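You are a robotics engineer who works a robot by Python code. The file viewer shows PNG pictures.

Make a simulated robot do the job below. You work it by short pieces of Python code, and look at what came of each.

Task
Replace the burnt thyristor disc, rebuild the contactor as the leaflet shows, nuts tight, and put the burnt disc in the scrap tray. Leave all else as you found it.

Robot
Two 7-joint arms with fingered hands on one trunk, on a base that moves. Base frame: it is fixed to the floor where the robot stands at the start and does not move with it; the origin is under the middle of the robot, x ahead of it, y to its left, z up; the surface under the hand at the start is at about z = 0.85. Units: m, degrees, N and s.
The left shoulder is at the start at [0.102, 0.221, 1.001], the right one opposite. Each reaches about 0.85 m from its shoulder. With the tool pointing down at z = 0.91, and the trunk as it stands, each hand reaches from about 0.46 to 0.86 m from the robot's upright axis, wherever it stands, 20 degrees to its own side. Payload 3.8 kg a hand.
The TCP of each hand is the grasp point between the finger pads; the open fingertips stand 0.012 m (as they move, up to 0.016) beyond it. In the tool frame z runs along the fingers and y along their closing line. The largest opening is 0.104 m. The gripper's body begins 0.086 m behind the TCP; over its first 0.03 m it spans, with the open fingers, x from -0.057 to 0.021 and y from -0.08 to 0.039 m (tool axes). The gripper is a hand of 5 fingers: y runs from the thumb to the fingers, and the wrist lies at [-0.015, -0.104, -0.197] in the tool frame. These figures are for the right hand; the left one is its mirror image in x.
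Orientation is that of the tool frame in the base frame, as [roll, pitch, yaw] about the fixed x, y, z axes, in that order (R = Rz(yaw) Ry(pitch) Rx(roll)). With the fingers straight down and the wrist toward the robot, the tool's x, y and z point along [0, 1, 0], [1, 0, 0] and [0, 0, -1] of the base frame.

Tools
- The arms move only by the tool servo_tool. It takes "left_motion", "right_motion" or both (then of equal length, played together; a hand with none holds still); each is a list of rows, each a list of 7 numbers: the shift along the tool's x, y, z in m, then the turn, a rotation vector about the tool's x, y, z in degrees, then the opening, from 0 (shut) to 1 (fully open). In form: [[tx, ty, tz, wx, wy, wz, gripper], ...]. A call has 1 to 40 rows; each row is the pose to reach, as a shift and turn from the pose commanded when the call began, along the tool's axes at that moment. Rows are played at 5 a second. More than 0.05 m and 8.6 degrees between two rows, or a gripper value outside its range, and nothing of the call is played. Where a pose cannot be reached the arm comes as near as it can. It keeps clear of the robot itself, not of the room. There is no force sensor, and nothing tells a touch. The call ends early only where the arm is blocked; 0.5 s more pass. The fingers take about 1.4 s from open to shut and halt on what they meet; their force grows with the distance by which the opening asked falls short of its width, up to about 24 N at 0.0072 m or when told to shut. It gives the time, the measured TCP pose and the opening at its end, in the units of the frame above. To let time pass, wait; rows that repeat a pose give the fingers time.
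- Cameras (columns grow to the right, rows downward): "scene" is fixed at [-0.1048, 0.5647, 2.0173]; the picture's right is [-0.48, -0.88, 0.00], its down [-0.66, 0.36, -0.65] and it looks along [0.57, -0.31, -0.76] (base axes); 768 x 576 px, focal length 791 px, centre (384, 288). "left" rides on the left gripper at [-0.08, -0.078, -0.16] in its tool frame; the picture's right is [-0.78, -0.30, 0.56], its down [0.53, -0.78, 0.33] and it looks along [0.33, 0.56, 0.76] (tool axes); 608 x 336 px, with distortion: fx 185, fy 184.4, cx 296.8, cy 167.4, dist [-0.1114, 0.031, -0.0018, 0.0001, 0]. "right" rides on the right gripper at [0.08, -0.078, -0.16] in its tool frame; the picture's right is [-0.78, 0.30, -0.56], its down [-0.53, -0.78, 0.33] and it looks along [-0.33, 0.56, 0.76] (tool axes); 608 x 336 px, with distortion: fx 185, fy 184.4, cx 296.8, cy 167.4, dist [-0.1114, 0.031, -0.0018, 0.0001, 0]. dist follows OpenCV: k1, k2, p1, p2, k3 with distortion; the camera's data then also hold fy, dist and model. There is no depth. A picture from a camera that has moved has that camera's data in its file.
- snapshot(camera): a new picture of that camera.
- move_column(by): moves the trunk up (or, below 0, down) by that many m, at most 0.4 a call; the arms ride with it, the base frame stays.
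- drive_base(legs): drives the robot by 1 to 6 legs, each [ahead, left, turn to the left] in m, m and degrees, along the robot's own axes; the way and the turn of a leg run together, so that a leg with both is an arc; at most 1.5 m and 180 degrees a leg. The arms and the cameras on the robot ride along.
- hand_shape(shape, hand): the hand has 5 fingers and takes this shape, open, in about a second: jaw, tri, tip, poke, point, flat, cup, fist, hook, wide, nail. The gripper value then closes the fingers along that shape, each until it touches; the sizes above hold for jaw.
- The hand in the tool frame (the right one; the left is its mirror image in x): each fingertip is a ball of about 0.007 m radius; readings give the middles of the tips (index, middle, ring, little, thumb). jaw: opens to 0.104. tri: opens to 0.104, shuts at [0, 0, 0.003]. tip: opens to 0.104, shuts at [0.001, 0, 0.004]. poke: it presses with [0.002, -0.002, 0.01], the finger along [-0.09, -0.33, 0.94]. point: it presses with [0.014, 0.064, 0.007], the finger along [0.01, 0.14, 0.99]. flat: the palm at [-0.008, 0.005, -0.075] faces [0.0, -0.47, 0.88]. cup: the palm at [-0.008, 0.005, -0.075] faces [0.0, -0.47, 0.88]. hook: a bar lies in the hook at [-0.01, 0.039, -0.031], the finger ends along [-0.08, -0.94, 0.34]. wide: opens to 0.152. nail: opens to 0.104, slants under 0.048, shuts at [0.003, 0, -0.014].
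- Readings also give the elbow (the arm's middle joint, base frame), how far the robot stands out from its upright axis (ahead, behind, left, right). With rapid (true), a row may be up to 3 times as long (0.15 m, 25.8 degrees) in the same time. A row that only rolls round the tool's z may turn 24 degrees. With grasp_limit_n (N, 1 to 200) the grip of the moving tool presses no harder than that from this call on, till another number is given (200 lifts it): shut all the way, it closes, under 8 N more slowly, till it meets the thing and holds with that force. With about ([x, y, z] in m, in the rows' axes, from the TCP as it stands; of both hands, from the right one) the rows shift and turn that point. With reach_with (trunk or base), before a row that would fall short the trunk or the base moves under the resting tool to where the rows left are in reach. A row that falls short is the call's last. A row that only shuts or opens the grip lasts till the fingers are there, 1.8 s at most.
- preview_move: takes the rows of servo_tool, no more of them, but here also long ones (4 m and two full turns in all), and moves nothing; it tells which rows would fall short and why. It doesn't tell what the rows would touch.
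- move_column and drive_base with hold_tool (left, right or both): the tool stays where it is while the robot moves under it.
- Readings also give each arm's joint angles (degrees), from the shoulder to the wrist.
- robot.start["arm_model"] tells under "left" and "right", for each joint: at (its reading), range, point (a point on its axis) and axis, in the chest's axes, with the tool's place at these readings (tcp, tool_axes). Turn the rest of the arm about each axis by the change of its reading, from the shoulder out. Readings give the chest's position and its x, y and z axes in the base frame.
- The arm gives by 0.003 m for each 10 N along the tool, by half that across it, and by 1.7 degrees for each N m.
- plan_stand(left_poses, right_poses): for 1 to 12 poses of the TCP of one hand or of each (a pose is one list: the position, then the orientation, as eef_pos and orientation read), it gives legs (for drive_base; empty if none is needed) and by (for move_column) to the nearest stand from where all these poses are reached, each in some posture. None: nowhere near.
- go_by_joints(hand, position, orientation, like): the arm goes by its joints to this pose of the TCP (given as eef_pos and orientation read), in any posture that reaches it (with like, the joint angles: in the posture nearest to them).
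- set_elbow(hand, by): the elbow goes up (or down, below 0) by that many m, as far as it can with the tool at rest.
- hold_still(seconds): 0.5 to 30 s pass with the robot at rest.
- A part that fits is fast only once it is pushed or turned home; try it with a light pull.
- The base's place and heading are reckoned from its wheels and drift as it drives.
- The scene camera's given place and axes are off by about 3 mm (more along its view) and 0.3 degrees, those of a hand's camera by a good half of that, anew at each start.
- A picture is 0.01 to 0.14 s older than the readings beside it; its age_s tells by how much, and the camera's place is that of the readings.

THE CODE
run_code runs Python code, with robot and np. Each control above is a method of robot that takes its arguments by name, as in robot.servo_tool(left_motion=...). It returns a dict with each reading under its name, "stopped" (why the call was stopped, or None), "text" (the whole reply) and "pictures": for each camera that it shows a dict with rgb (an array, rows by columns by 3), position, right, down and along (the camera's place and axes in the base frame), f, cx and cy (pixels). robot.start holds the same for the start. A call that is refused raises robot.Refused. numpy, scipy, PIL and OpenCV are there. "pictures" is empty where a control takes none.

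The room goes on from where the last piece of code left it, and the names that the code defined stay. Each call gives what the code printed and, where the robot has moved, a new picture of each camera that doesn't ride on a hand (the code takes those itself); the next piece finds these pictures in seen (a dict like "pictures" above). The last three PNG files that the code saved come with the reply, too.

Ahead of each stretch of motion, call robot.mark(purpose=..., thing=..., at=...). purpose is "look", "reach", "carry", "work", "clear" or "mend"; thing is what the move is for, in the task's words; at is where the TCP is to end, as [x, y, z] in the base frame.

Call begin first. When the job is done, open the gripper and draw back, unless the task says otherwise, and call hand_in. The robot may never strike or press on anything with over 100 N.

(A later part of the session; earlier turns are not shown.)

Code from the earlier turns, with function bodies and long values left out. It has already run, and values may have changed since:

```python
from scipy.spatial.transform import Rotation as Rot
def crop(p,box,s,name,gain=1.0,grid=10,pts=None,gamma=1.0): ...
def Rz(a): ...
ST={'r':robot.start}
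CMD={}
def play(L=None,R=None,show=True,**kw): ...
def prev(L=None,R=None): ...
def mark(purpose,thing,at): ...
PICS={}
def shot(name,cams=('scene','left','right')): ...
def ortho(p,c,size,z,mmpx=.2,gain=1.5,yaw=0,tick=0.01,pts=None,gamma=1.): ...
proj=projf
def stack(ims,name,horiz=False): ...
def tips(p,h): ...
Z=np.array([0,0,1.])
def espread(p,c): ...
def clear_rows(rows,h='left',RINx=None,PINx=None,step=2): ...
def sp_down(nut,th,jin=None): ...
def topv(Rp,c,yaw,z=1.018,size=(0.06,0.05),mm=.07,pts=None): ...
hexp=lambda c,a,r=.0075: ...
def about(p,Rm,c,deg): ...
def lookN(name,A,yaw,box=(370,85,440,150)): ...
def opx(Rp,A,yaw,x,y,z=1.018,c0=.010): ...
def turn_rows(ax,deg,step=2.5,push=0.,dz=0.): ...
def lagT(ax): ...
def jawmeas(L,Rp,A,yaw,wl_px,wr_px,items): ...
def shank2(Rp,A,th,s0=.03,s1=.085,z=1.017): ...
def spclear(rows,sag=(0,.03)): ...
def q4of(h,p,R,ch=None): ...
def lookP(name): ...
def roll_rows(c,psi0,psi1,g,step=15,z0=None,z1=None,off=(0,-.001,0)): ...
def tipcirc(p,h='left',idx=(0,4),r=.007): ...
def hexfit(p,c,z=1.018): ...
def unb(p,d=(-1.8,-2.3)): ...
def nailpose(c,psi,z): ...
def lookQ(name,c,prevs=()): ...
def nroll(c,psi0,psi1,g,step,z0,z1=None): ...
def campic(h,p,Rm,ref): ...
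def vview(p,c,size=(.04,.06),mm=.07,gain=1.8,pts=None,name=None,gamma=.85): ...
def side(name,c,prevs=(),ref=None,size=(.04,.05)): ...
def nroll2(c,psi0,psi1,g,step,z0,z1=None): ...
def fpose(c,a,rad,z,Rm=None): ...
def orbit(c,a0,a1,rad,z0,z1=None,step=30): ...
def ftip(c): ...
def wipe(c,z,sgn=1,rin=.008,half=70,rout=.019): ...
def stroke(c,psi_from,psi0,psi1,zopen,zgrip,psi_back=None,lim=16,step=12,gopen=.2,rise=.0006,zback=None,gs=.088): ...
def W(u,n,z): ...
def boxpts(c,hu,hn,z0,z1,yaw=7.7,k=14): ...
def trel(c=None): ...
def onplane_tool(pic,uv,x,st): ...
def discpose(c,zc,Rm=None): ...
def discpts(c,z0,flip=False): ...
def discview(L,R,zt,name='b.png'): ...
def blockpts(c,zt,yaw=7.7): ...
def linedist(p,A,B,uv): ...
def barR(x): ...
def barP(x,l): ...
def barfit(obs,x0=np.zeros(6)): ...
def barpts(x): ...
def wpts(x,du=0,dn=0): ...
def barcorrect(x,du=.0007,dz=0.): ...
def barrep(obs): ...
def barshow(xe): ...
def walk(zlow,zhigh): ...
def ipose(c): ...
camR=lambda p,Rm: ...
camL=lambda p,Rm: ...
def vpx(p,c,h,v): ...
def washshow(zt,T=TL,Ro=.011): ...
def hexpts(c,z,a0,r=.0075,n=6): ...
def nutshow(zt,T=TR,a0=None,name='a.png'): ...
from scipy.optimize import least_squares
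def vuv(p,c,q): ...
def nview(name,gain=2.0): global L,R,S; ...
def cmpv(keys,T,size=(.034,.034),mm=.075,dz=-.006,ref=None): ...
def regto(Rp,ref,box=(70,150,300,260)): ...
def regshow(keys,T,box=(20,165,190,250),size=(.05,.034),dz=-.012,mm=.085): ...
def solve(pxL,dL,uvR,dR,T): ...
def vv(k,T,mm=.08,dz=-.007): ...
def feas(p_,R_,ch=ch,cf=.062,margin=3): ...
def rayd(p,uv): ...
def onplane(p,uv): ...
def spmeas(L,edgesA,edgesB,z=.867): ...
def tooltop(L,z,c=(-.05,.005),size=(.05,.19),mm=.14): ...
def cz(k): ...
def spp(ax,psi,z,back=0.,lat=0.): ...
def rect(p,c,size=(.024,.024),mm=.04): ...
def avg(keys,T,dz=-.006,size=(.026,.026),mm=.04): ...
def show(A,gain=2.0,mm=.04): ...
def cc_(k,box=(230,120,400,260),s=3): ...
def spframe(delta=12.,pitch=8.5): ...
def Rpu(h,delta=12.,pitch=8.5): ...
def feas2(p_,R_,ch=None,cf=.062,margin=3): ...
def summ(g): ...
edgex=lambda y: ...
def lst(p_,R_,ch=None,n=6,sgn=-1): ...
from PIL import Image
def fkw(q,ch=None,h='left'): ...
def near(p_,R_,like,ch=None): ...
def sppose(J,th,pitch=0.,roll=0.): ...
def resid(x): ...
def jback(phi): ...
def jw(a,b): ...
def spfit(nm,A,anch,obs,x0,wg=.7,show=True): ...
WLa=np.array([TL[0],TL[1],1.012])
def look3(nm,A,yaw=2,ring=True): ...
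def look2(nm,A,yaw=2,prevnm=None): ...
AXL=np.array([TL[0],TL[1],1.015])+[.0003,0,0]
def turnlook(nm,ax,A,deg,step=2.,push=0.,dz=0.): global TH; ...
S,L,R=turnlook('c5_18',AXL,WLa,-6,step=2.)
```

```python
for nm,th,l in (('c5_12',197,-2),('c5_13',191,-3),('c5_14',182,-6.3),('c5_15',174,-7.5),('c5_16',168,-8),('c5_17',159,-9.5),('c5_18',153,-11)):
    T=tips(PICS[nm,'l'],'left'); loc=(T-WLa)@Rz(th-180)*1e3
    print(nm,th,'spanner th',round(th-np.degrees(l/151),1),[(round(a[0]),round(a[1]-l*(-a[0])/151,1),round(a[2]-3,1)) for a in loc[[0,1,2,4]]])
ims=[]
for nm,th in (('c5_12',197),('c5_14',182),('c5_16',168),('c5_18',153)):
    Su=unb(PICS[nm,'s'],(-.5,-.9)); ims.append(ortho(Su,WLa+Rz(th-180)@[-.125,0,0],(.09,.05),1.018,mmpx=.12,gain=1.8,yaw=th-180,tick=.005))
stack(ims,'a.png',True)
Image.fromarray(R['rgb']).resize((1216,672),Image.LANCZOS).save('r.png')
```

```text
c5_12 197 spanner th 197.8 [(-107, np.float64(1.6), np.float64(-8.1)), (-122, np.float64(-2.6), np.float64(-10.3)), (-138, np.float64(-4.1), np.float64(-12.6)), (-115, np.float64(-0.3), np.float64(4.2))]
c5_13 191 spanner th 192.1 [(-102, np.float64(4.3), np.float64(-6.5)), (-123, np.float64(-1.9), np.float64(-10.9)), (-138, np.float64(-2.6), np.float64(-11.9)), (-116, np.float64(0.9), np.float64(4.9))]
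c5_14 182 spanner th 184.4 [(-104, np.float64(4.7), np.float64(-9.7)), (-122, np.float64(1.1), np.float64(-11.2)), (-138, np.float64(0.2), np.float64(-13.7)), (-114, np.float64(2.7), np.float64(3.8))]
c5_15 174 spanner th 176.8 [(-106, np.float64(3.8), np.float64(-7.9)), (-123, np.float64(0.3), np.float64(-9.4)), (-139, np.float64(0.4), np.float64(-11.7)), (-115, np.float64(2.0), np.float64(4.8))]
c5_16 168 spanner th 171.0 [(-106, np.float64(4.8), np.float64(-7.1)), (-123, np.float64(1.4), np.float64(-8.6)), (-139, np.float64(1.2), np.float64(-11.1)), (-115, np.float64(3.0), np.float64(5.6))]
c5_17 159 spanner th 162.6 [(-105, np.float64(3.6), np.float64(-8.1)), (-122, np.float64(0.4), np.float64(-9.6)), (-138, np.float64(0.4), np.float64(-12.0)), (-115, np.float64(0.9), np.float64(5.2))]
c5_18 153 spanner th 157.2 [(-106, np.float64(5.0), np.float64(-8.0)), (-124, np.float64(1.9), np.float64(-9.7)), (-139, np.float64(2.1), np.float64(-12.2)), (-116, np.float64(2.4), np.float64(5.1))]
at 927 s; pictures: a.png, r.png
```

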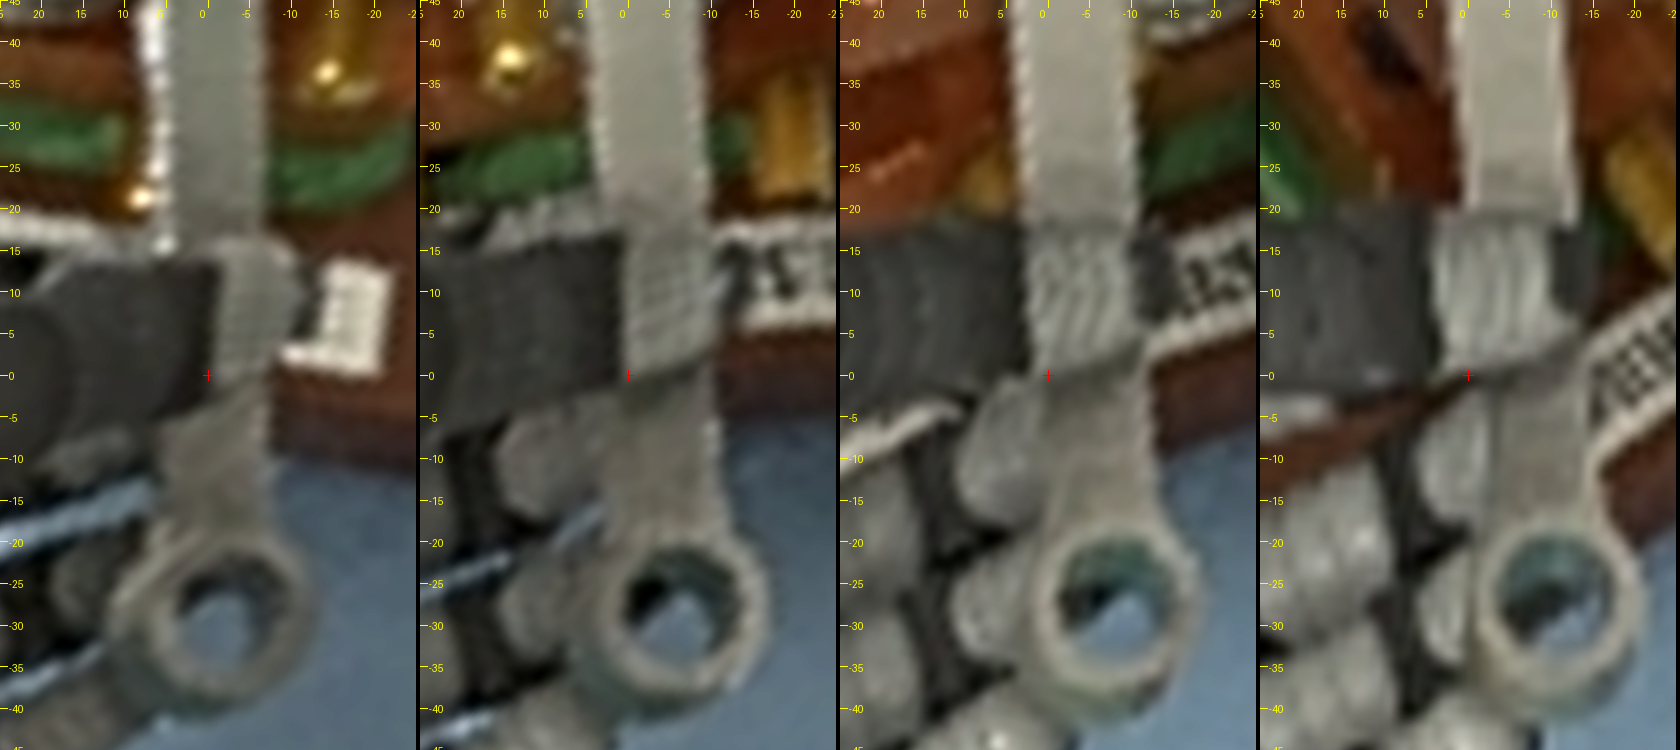

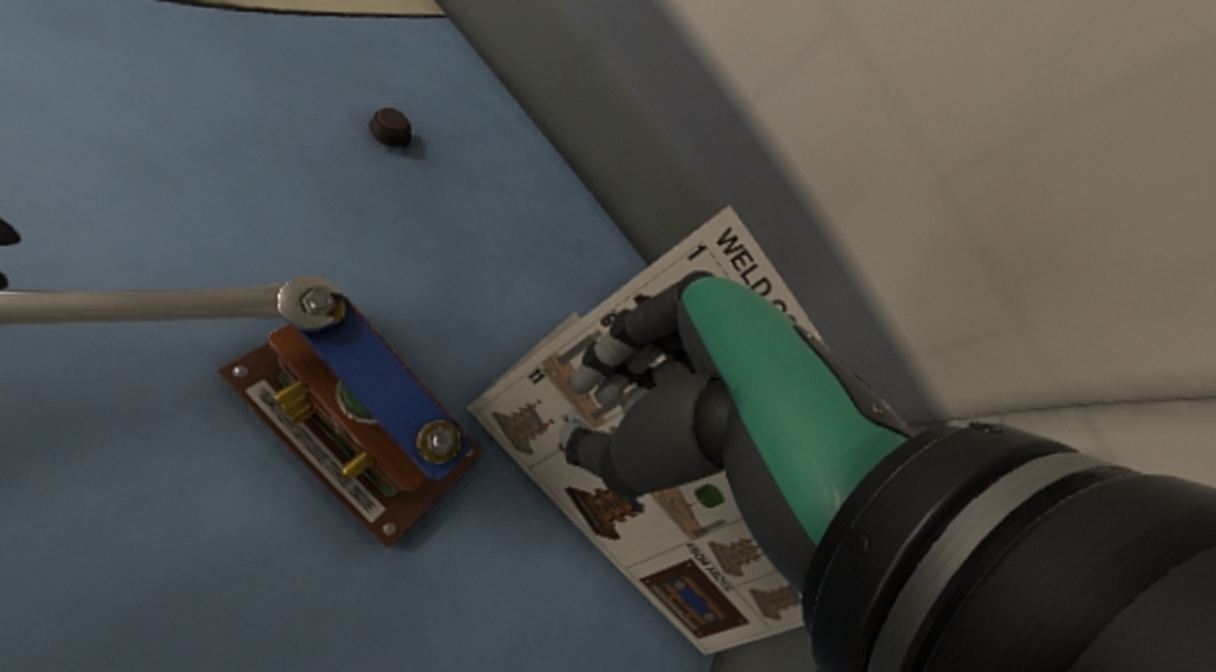

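```python
p,Rm=CMD['left']; rad=(p-AXL)*[1,1,0]; rad/=np.linalg.norm(rad); tg=np.cross(Z,rad)
rows=[(p+tg*.002,Rm,0.),(p+tg*.004,Rm,.05),(p+tg*.006+[0,0,.001],Rm,.08),(p+tg*.009+[0,0,.001],Rz(-1)@Rm,.08),(p+tg*.012+[0,0,.001],Rz(-2)@Rm,.08)]
t=prev(L=rows); assert t.startswith('every')
mark('mend','spanner',rows[-1][0])
play(L=rows)
def gripview(nm,A,th):
    S,L,R=shot(nm); print(ST['r']['left_fingertips']); T=tips(L,'left'); print((((T-A)@Rz(th-180))*1e3).round(1).tolist())
    a=ortho(R,A+Rz(th-195)@[-.012,0,0],(.06,.05),1.018,mmpx=.08,gain=1.8,yaw=th-195,tick=.005)
    Su=unb(S,(-.5,-.9)); b=ortho(Su,A+Rz(th-180)@[-.125,0,0],(.09,.05),1.018,mmpx=.12,gain=1.8,yaw=th-180,tick=.005)
    c=crop(L,(275,115,400,225),6,None,gain=1.6,grid=10)
    stack([a,b,c],'a.png',True); return S,L,R
S,L,R=gripview('c5_19',WLa,160)
```

```text
left t=928.5 p=[0.4512 0.1865 1.0154] o=[-93.1  16.  169.9] w=0.0083 q=[-7, 41, 2, 104, 89, -75, 88] | err mm [-0.1 -0.5  0. ] deg [ 0.1 -0.   0.1]
[[-0.0047, 0.0142, 0.0041], [0.0121, 0.0099, 0.004], [0.0265, 0.0092, -0.0011], [0.0432, 0.0081, -0.0119], [0.0016, -0.0099, 0.0028]]
[[-103.7, 0.2, -9.1], [-120.8, -2.9, -9.6], [-135.6, -0.4, -12.7], [-153.7, 7.3, -15.7], [-116.3, -2.0, 12.3]]
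at 928 s; pictures: scene, a.png
```

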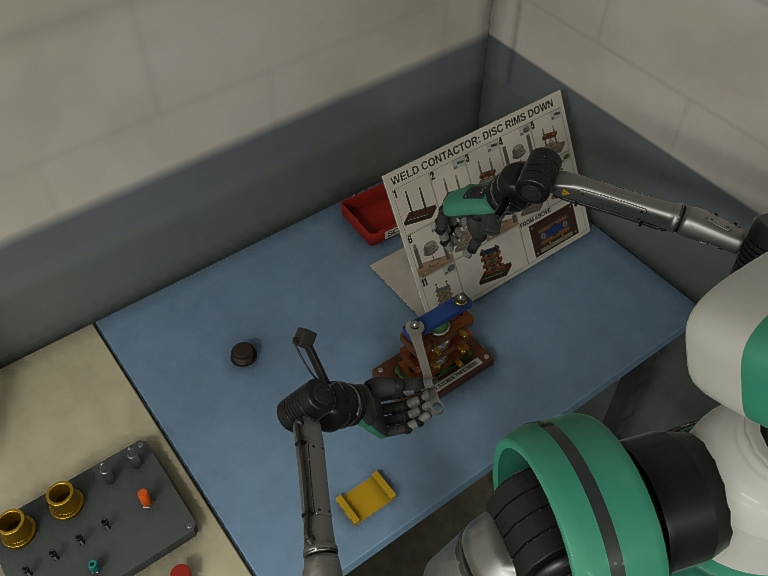

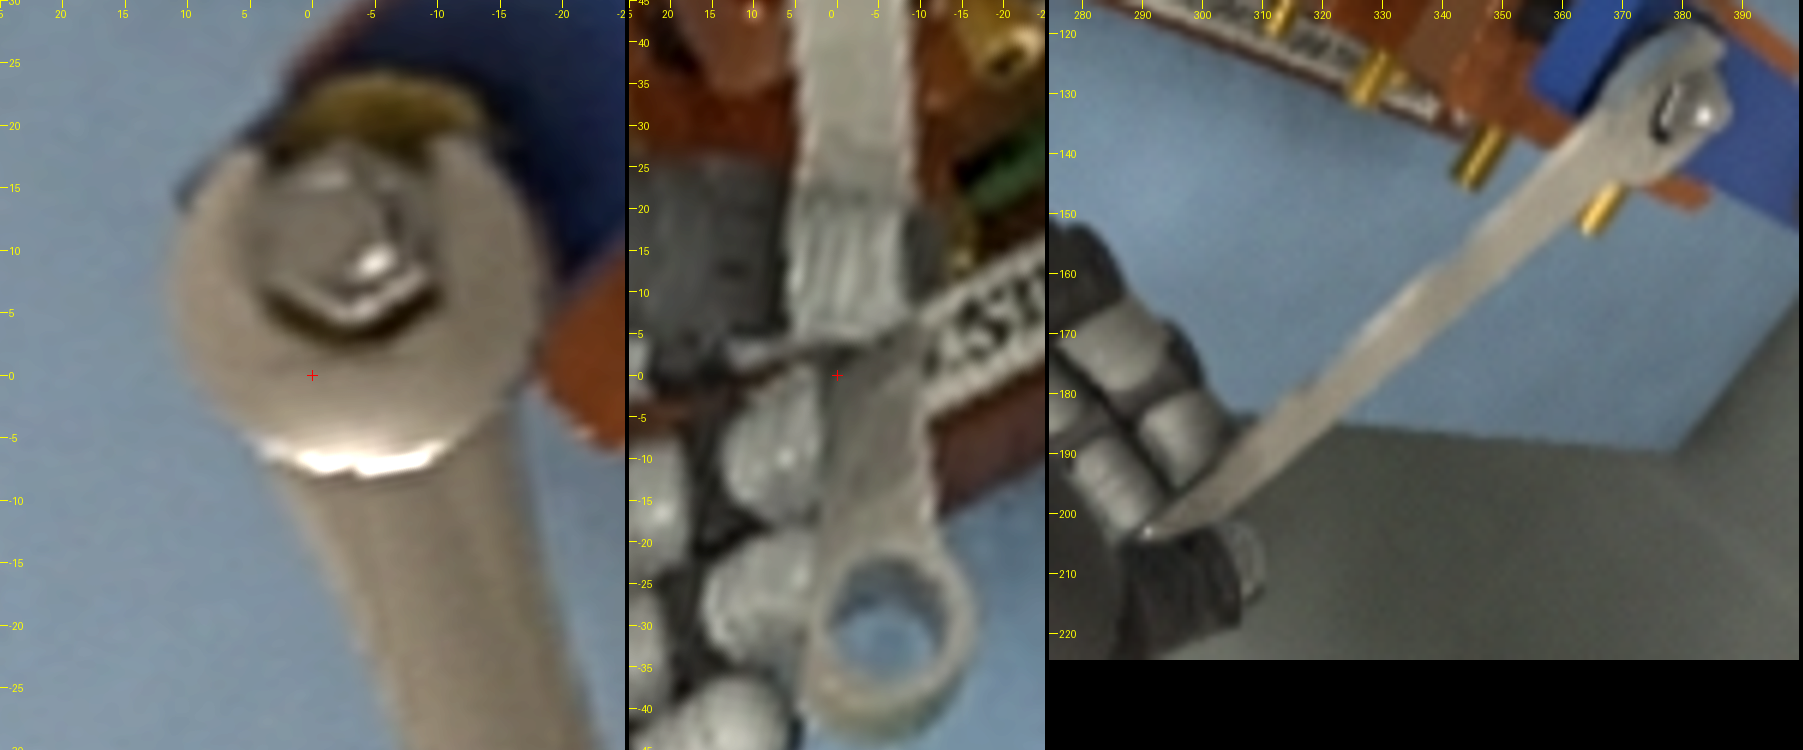

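```python
p,Rm=CMD['left']; rad=(p-AXL)*[1,1,0]; rad/=np.linalg.norm(rad); tg=np.cross(Z,rad)
rows=[(p+(tg*.009-rad*.0015)*k/3,Rz(k*.5)@Rm,.08) for k in (1,2,3)]
t=prev(L=rows); assert t.startswith('every')
play(L=rows)
S,L,R=gripview('c5_20',WLa,164)
```

```text
left t=929.4 p=[0.4474 0.1786 1.0144] o=[-93.1  16.  171.2] w=0.0072 q=[-8, 40, 2, 106, 88, -74, 90] | err mm [-2.   0.5 -1. ] deg [ 0.1 -0.  -0.1]
[[-0.005, 0.0135, 0.0046], [0.0121, 0.0099, 0.004], [0.0265, 0.0092, -0.0011], [0.0432, 0.0081, -0.0119], [0.0004, -0.0104, 0.0031]]
[[-104.7, -1.6, -9.4], [-122.1, -3.3, -10.6], [-136.7, -0.1, -13.7], [-154.4, 8.5, -16.7], [-116.5, -2.8, 12.1]]
at 929 s; pictures: scene, a.png
```

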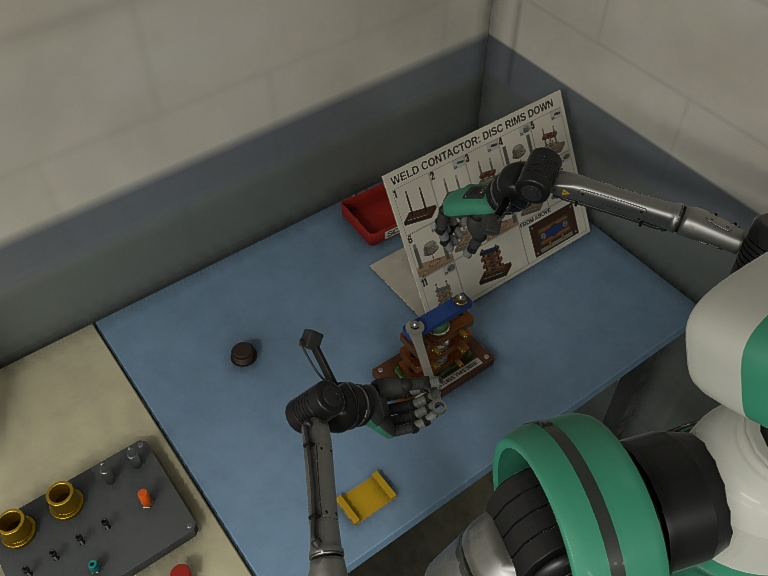

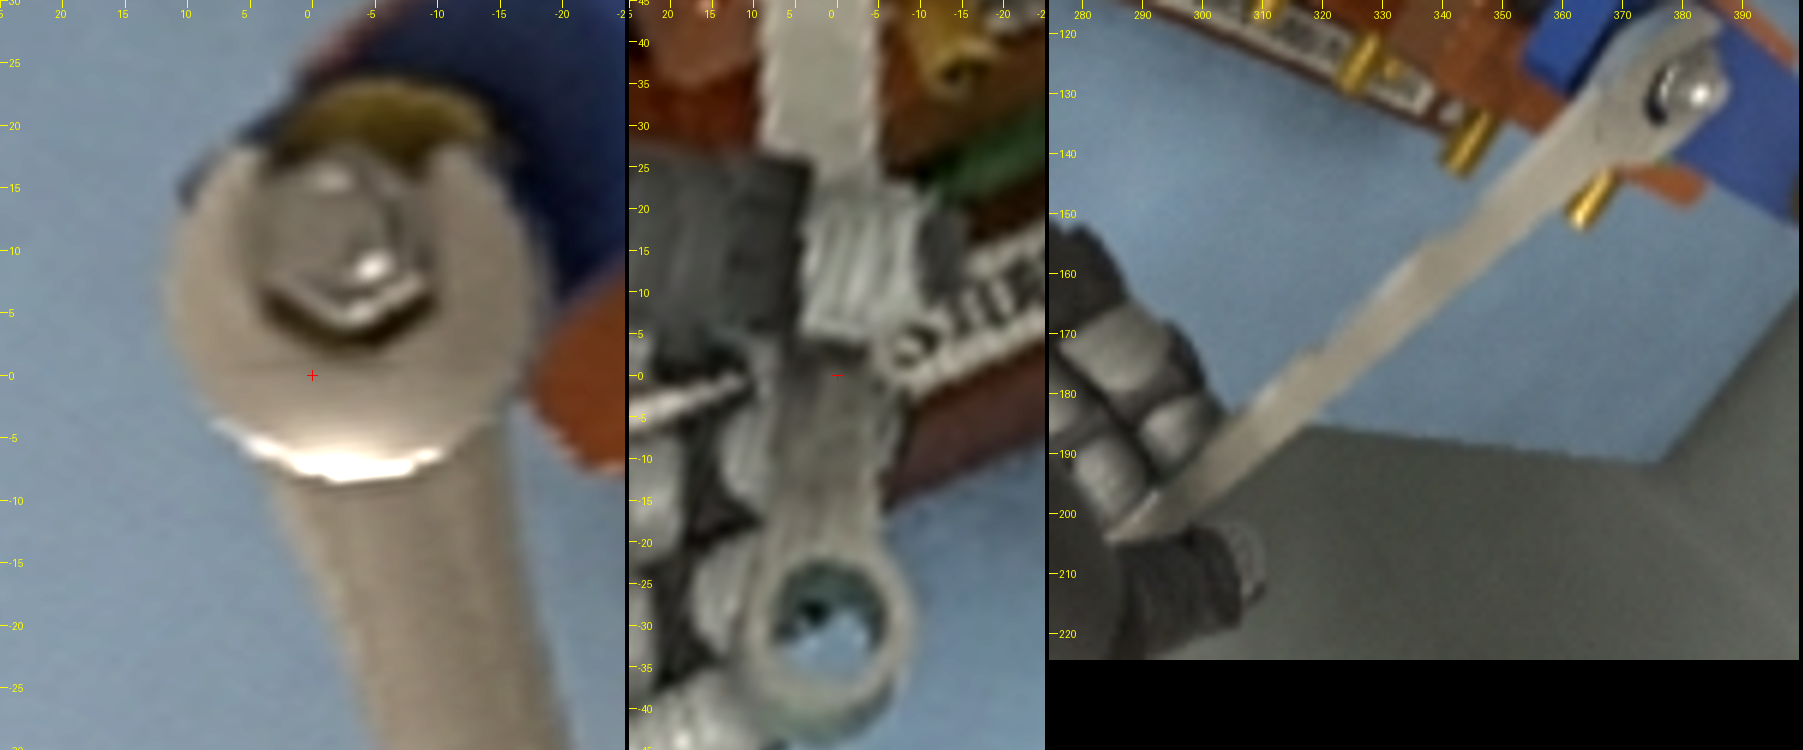

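```python
p,Rm=CMD['left']; rad=(p-AXL)*[1,1,0]; rad/=np.linalg.norm(rad); tg=np.cross(Z,rad)
q_=p-tg*.0007-[0,0,.0003]; jd=-jback(164-15)
rows=[(q_,Rm,.04),(q_,Rm,0.),(q_,Rm,0.),(q_,Rm,0.),(q_+jd*.0006,Rm,0.),(q_+jd*.0012,Rm,0.)]
play(L=rows)
S,L,R=gripview('c5_21',WLa,164)
```

```text
left t=931.3 p=[0.4494 0.1787 1.0158] o=[-93.1  15.9 171.4] w=0.0036 q=[-8, 40, 1, 106, 88, -74, 90] | err mm [-1.3  0.6  0.7] deg [0.1 0.1 0.1]
[[-0.0089, 0.0106, 0.0038], [0.0109, 0.0083, 0.0026], [0.028, 0.0067, -0.0004], [0.0427, 0.0067, -0.0125], [-0.0017, -0.0041, 0.0013]]
[[-100.0, 0.1, -4.1], [-119.7, -1.3, -7.3], [-136.8, -0.6, -10.3], [-152.6, 9.5, -13.7], [-111.1, 0.4, 8.1]]
at 931 s; pictures: scene, a.png
```

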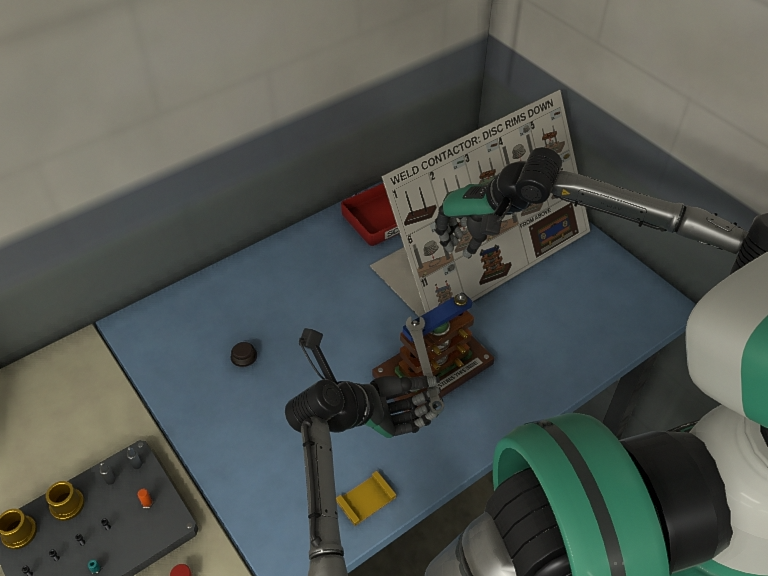

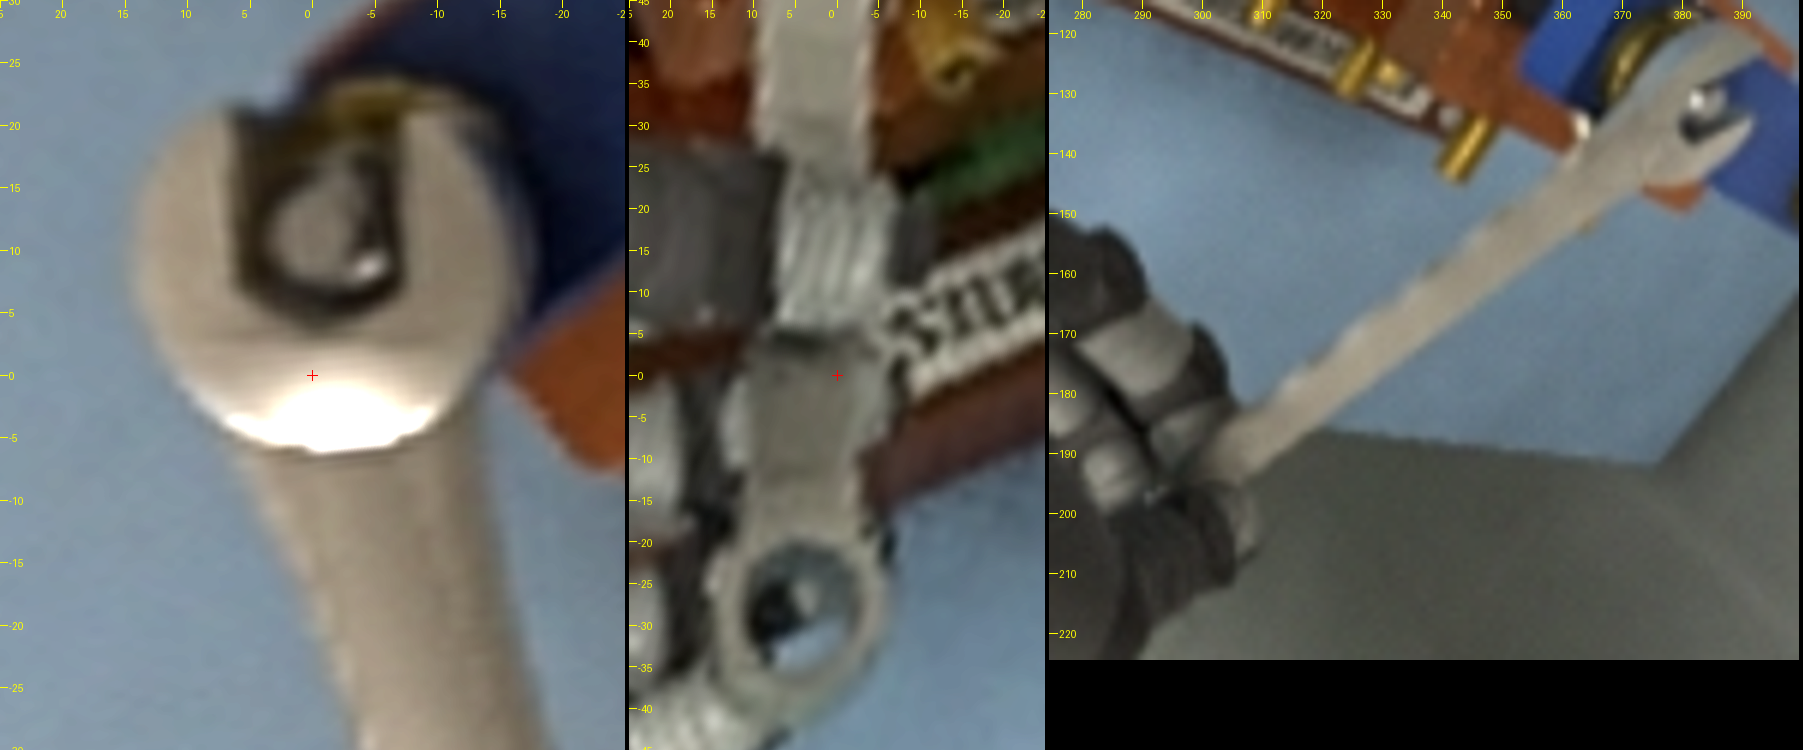

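```python
p,Rm=CMD['left']; tg=np.cross(Z,jback(163))
def pitchrows(deg,th,n=3,d=(0,0,0),turn=0.,ax=None):
    p,Rm=CMD['left']; lat=Rz(th-180)@[0,1,0]; o=[]
    for k in range(1,n+1):
        Q=Rot.from_rotvec(lat*np.radians(deg*k/n)).as_matrix(); q,RR=p+np.array(d)*k/n,Q@Rm
        if turn: q,RR=about(q,RR,ax,turn*k/n)
        o.append((q,RR,0.))
    return o
rows=pitchrows(3.6,163,4,(0,0,-.0003),-1,AXL)
play(L=rows)
S,L,R=gripview('c5_22',WLa,162)
```

```text
left t=932.5 p=[0.4497 0.1819 1.0159] o=[-93.9  12.5 170.3] w=0.0029 q=[-5, 41, 0, 105, 88, -76, 92] | err mm [-1.5  1.9  1.1] deg [ 0.3 -0.1  0.2]
[[-0.0031, 0.0084, 0.0046], [0.0109, 0.0083, 0.0026], [0.0265, 0.006, -0.0014], [0.0427, 0.0067, -0.0125], [0.0004, -0.0035, 0.0022]]
[[-107.1, -2.2, -3.9], [-121.0, -2.2, -6.7], [-137.1, -0.7, -7.6], [-154.4, 8.0, -11.0], [-113.3, -1.5, 7.1]]
at 933 s; pictures: scene, a.png
```

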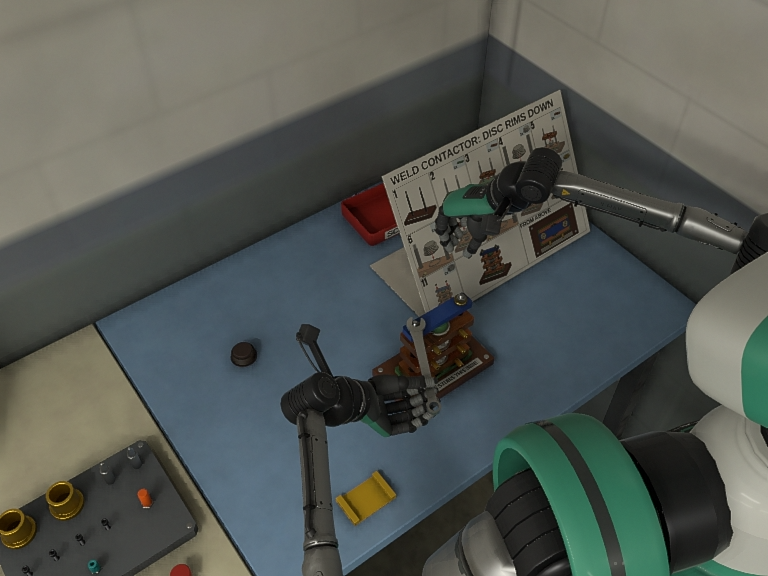

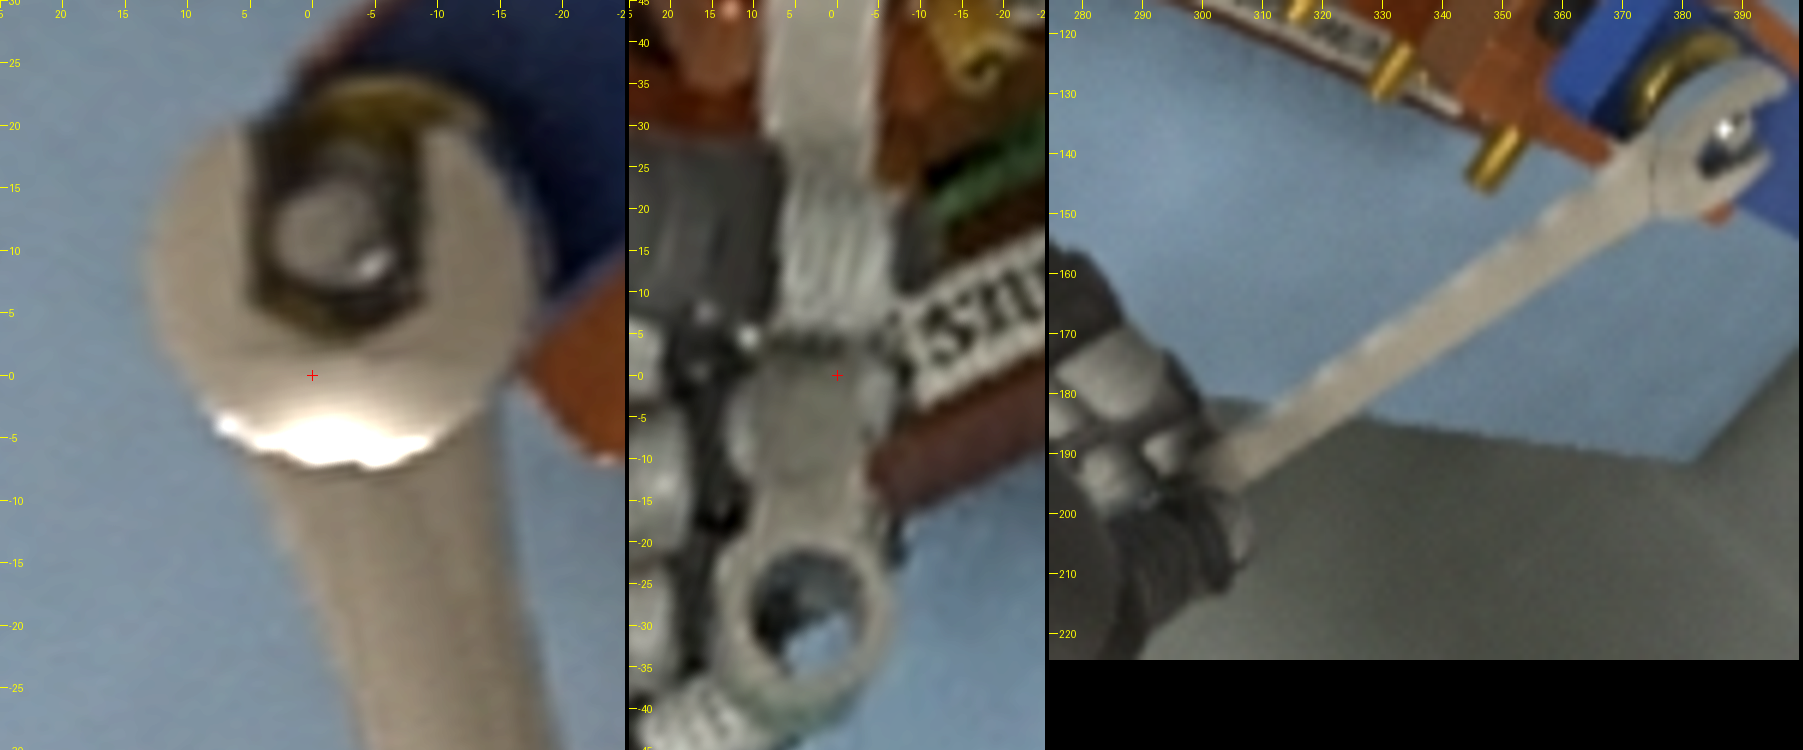

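```python
p,Rm=CMD['left']; lat=Rz(146-180)@[0,1,0]
rows=[(p+lat*.0005,Rm,0.),(p+lat*.001,Rm,0.)]
play(L=rows)
S,L,R=gripview('c5_23',WLa,162)
```

```text
left t=933.0 p=[0.4508 0.1808 1.015 ] o=[-93.9  12.5 170.1] w=0.0033 q=[-5, 41, 0, 104, 88, -76, 92] | err mm [-1.  -0.   0.2] deg [ 0.3 -0.1  0. ]
[[-0.0048, 0.0087, 0.0047], [0.0097, 0.0063, 0.0033], [0.0265, 0.006, -0.0014], [0.0435, 0.0059, -0.0119], [-0.0013, -0.0057, 0.0018]]
[[-104.0, -2.8, -4.7], [-118.7, -3.6, -5.5], [-135.8, -1.3, -8.5], [-153.8, 6.7, -11.4], [-110.8, -1.8, 8.7]]
at 933 s; pictures: scene, a.png
```

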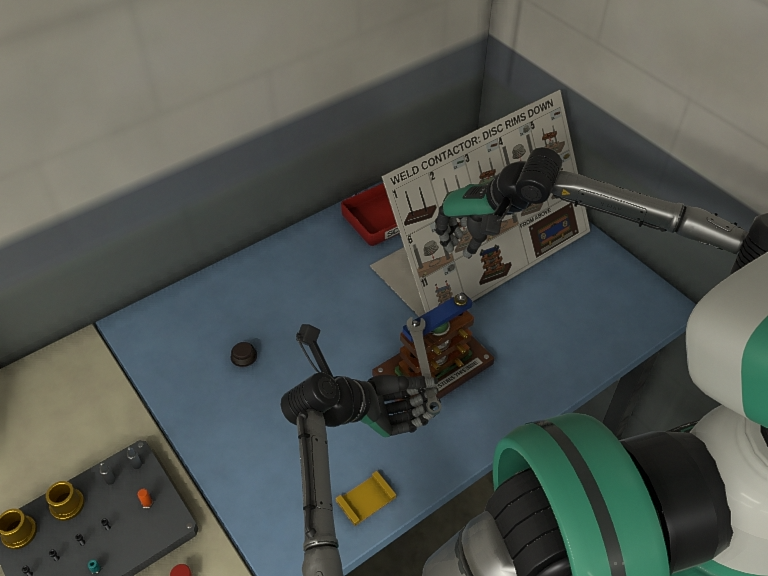

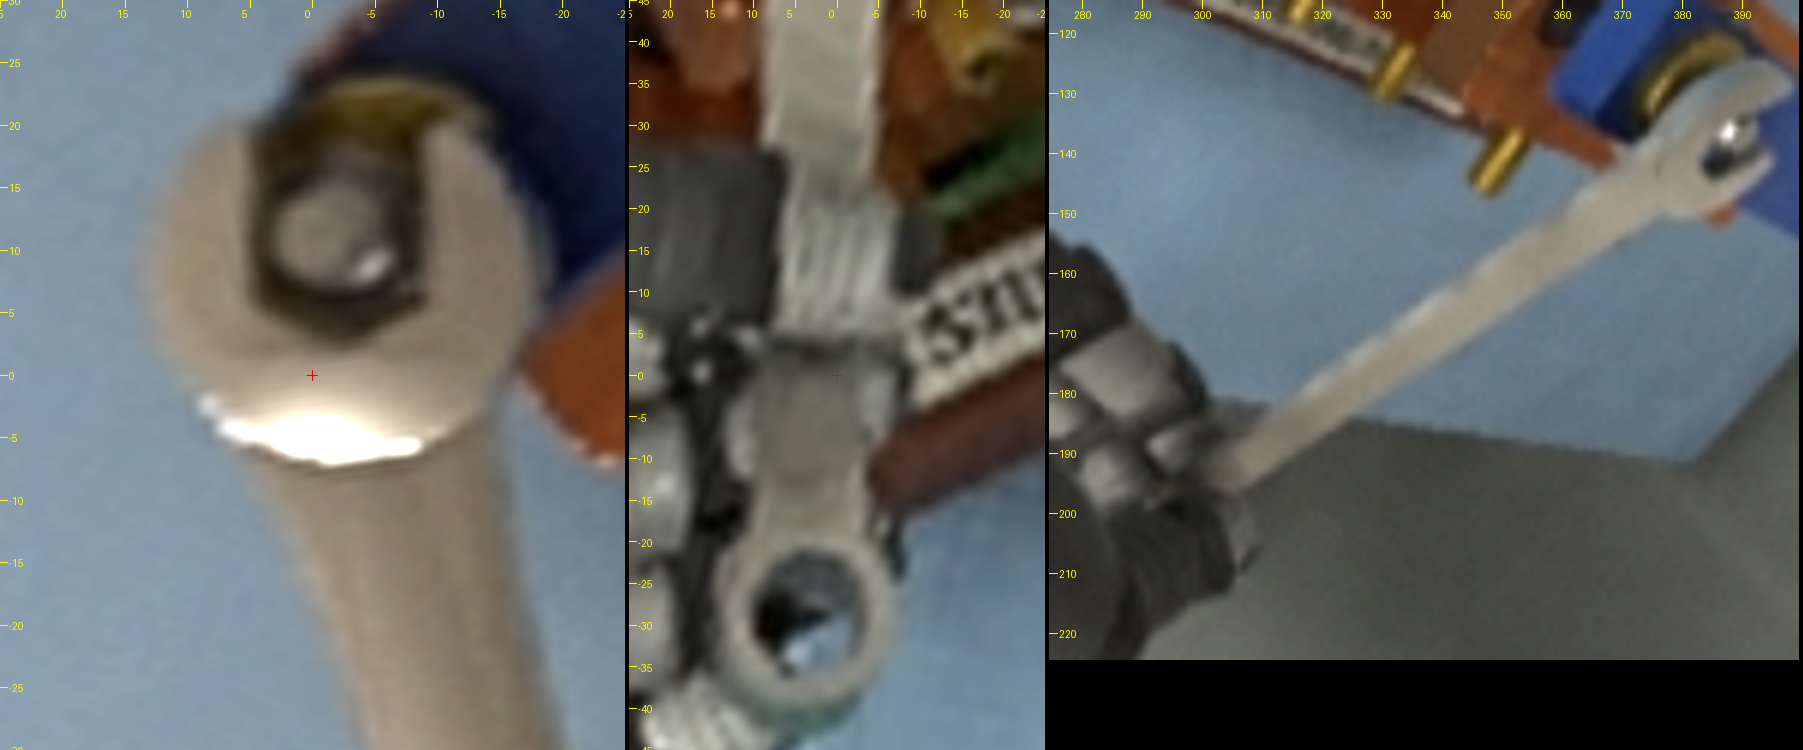

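```python
p,Rm=CMD['left']
rows=[(p+lat*.0004*k/3,Rz(.3*k)@Rm,0.) for k in (1,2,3)]
play(L=rows)
S,L,R=gripview('c5_24',WLa,162)
```

```text
left t=933.9 p=[0.4493 0.1804 1.0146] o=[-93.6  12.5 170.9] w=0.0032 q=[-6, 41, 0, 105, 88, -76, 93] | err mm [-2.7 -0.7 -0.2] deg [ 0.  -0.1 -0.1]
[[-0.0053, 0.0091, 0.0034], [0.0097, 0.0063, 0.0033], [0.0265, 0.006, -0.0014], [0.0435, 0.0059, -0.0119], [-0.0013, -0.0057, 0.0018]]
[[-104.9, -2.2, -5.3], [-120.0, -4.6, -5.8], [-137.0, -2.5, -8.9], [-155.2, 5.2, -11.8], [-112.1, -2.6, 8.3]]
at 934 s; pictures: scene, a.png
```

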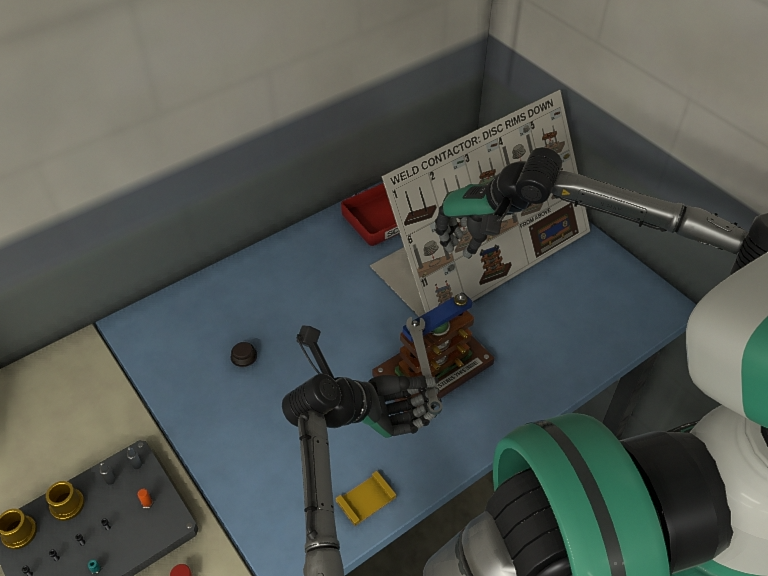

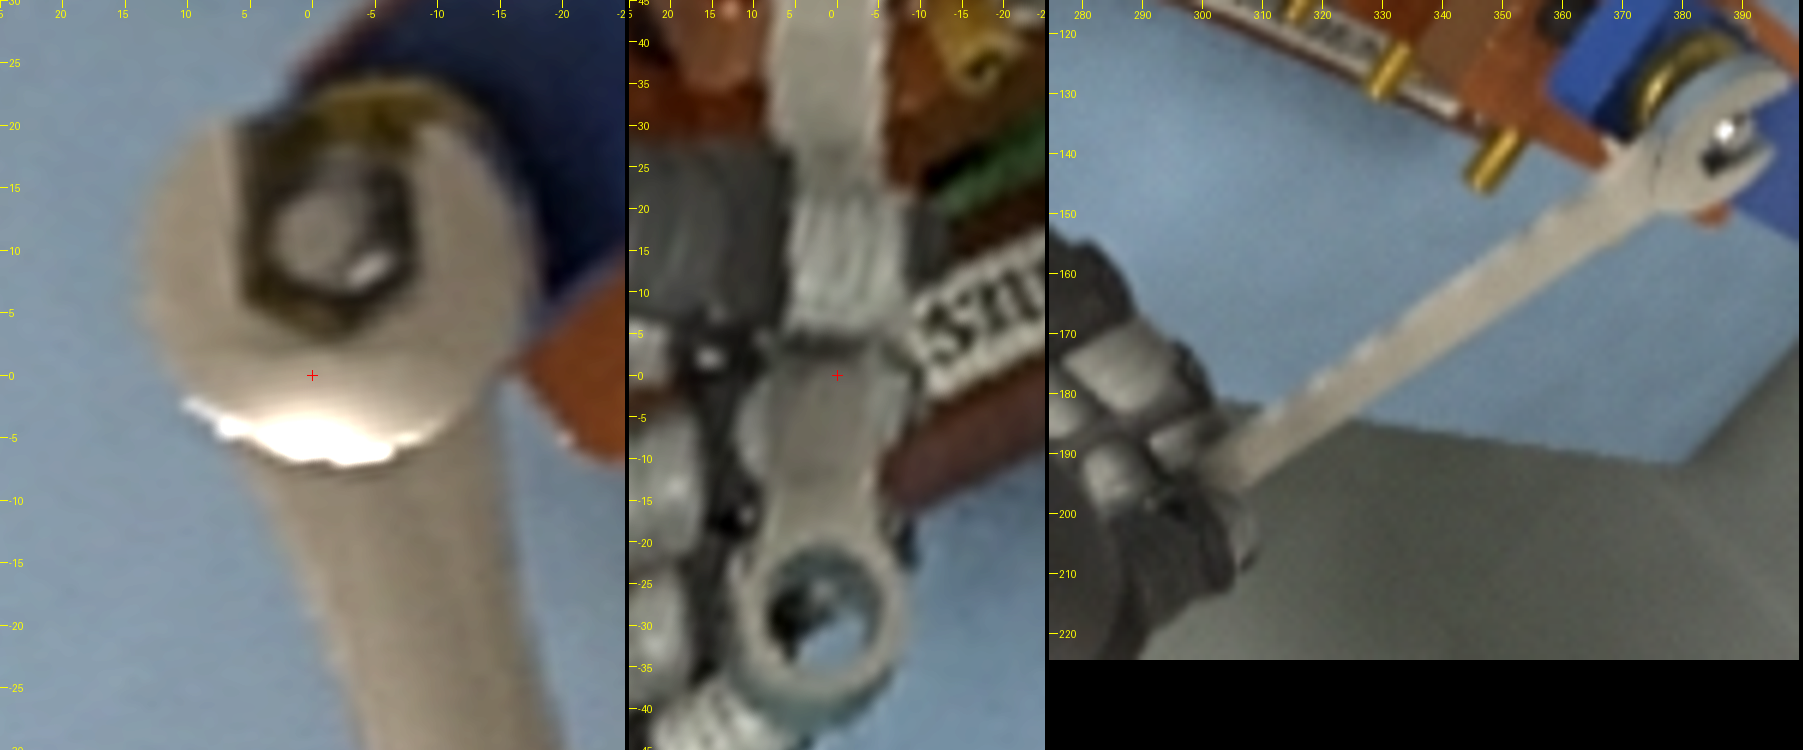

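```python
ims=[]
for nm in ('c5_20','c5_24'):
    a=crop(PICS[nm,'r'],(132,132,180,172),14,None,gain=1.8,grid=5)
    b=crop(PICS[nm,'l'],(355,112,403,152),14,None,gain=1.6,grid=5)
    c=crop(PICS[nm,'s'],(398,312,430,340),20,None,gain=1.6,grid=5)
    ims.append(stack([a,b,c],None,True))
stack(ims,'a.png')
```

```text
at 934 s; pictures: a.png
```

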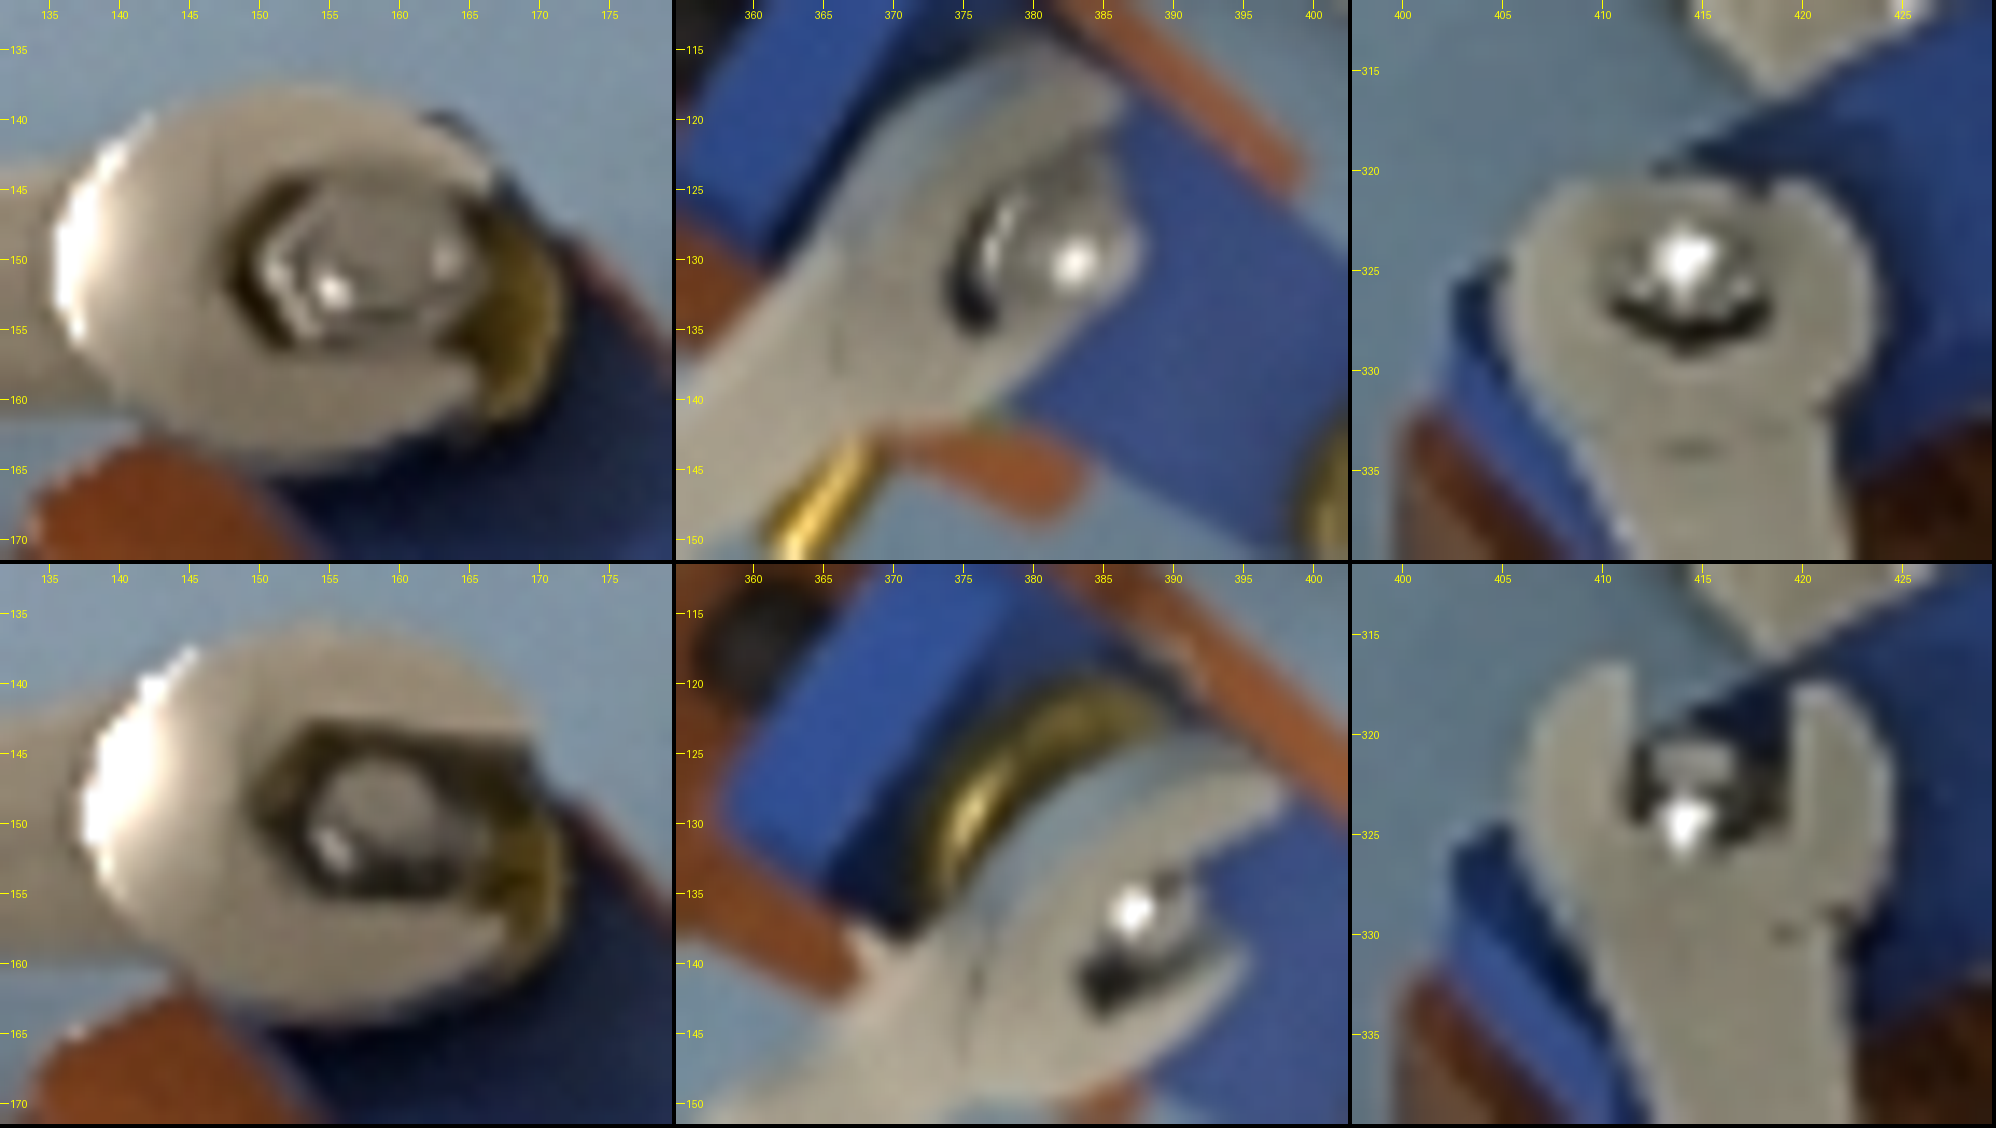

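```python
def dsolve(nm,A,d):
    def res(x): return np.concatenate([proj(PICS[nm,c],A+x/1e3)[0]-proj(PICS[nm,c],A)[0]-np.array(v) for c,v in d.items()])
    f=least_squares(res,np.zeros(3)); return f.x,f.fun.round(1)
for k,d in (('seat',{'r':(1.2,-2),'l':(5.1,3.4),'s':(.7,-3.2)}),('lt',{'r':(2.8,-.7),'l':(7.3,3.6),'s':(.8,-4)}),('rt',{'r':(2,-1.2),'l':(3.3,4.4),'s':(1,-3.2)})):
    x,e=dsolve('c5_24',WLa+[0,0,.008],d); print(k,(x@Rz(-32)).round(1),e)
```

```text
seat [ 1.1 -0.7  6.2] [-0.2  0.2  0.3 -0.1 -0.1  0.3]
lt [ 2.9 -1.7  6.9] [ 0.1 -0.3 -0.1 -0.1  0.4 -0. ]
rt [ 1.1 -1.7  5.3] [-1.1  0.7  1.3 -0.9  0.2  0.6]
at 934 s; pictures: none, as the robot has not moved
```

```python
p,Rm=CMD['left']; jb=jback(147)
rows=[(p+(lat*.0017+jb*.0008)*k/5,Rm,0.) for k in range(1,6)]
play(L=rows)
S,L,R=gripview('c5_25',WLa,162)
```

```text
left t=935.3 p=[0.4512 0.1821 1.0147] o=[-93.7  12.5 171. ] w=0.0026 q=[-6, 41, 0, 105, 88, -76, 92] | err mm [-1.1 -0.9 -0.1] deg [ 0.1 -0.1 -0. ]
[[-0.0062, 0.0092, 0.004], [0.0097, 0.0063, 0.0033], [0.0268, 0.0054, -0.0012], [0.0423, 0.005, -0.0125], [-0.0013, -0.0057, 0.0018]]
[[-102.6, -0.4, -5.2], [-118.7, -2.4, -5.7], [-136.1, -0.7, -8.3], [-153.1, 8.0, -10.5], [-110.8, -0.4, 8.4]]
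at 935 s; pictures: scene, a.png
```

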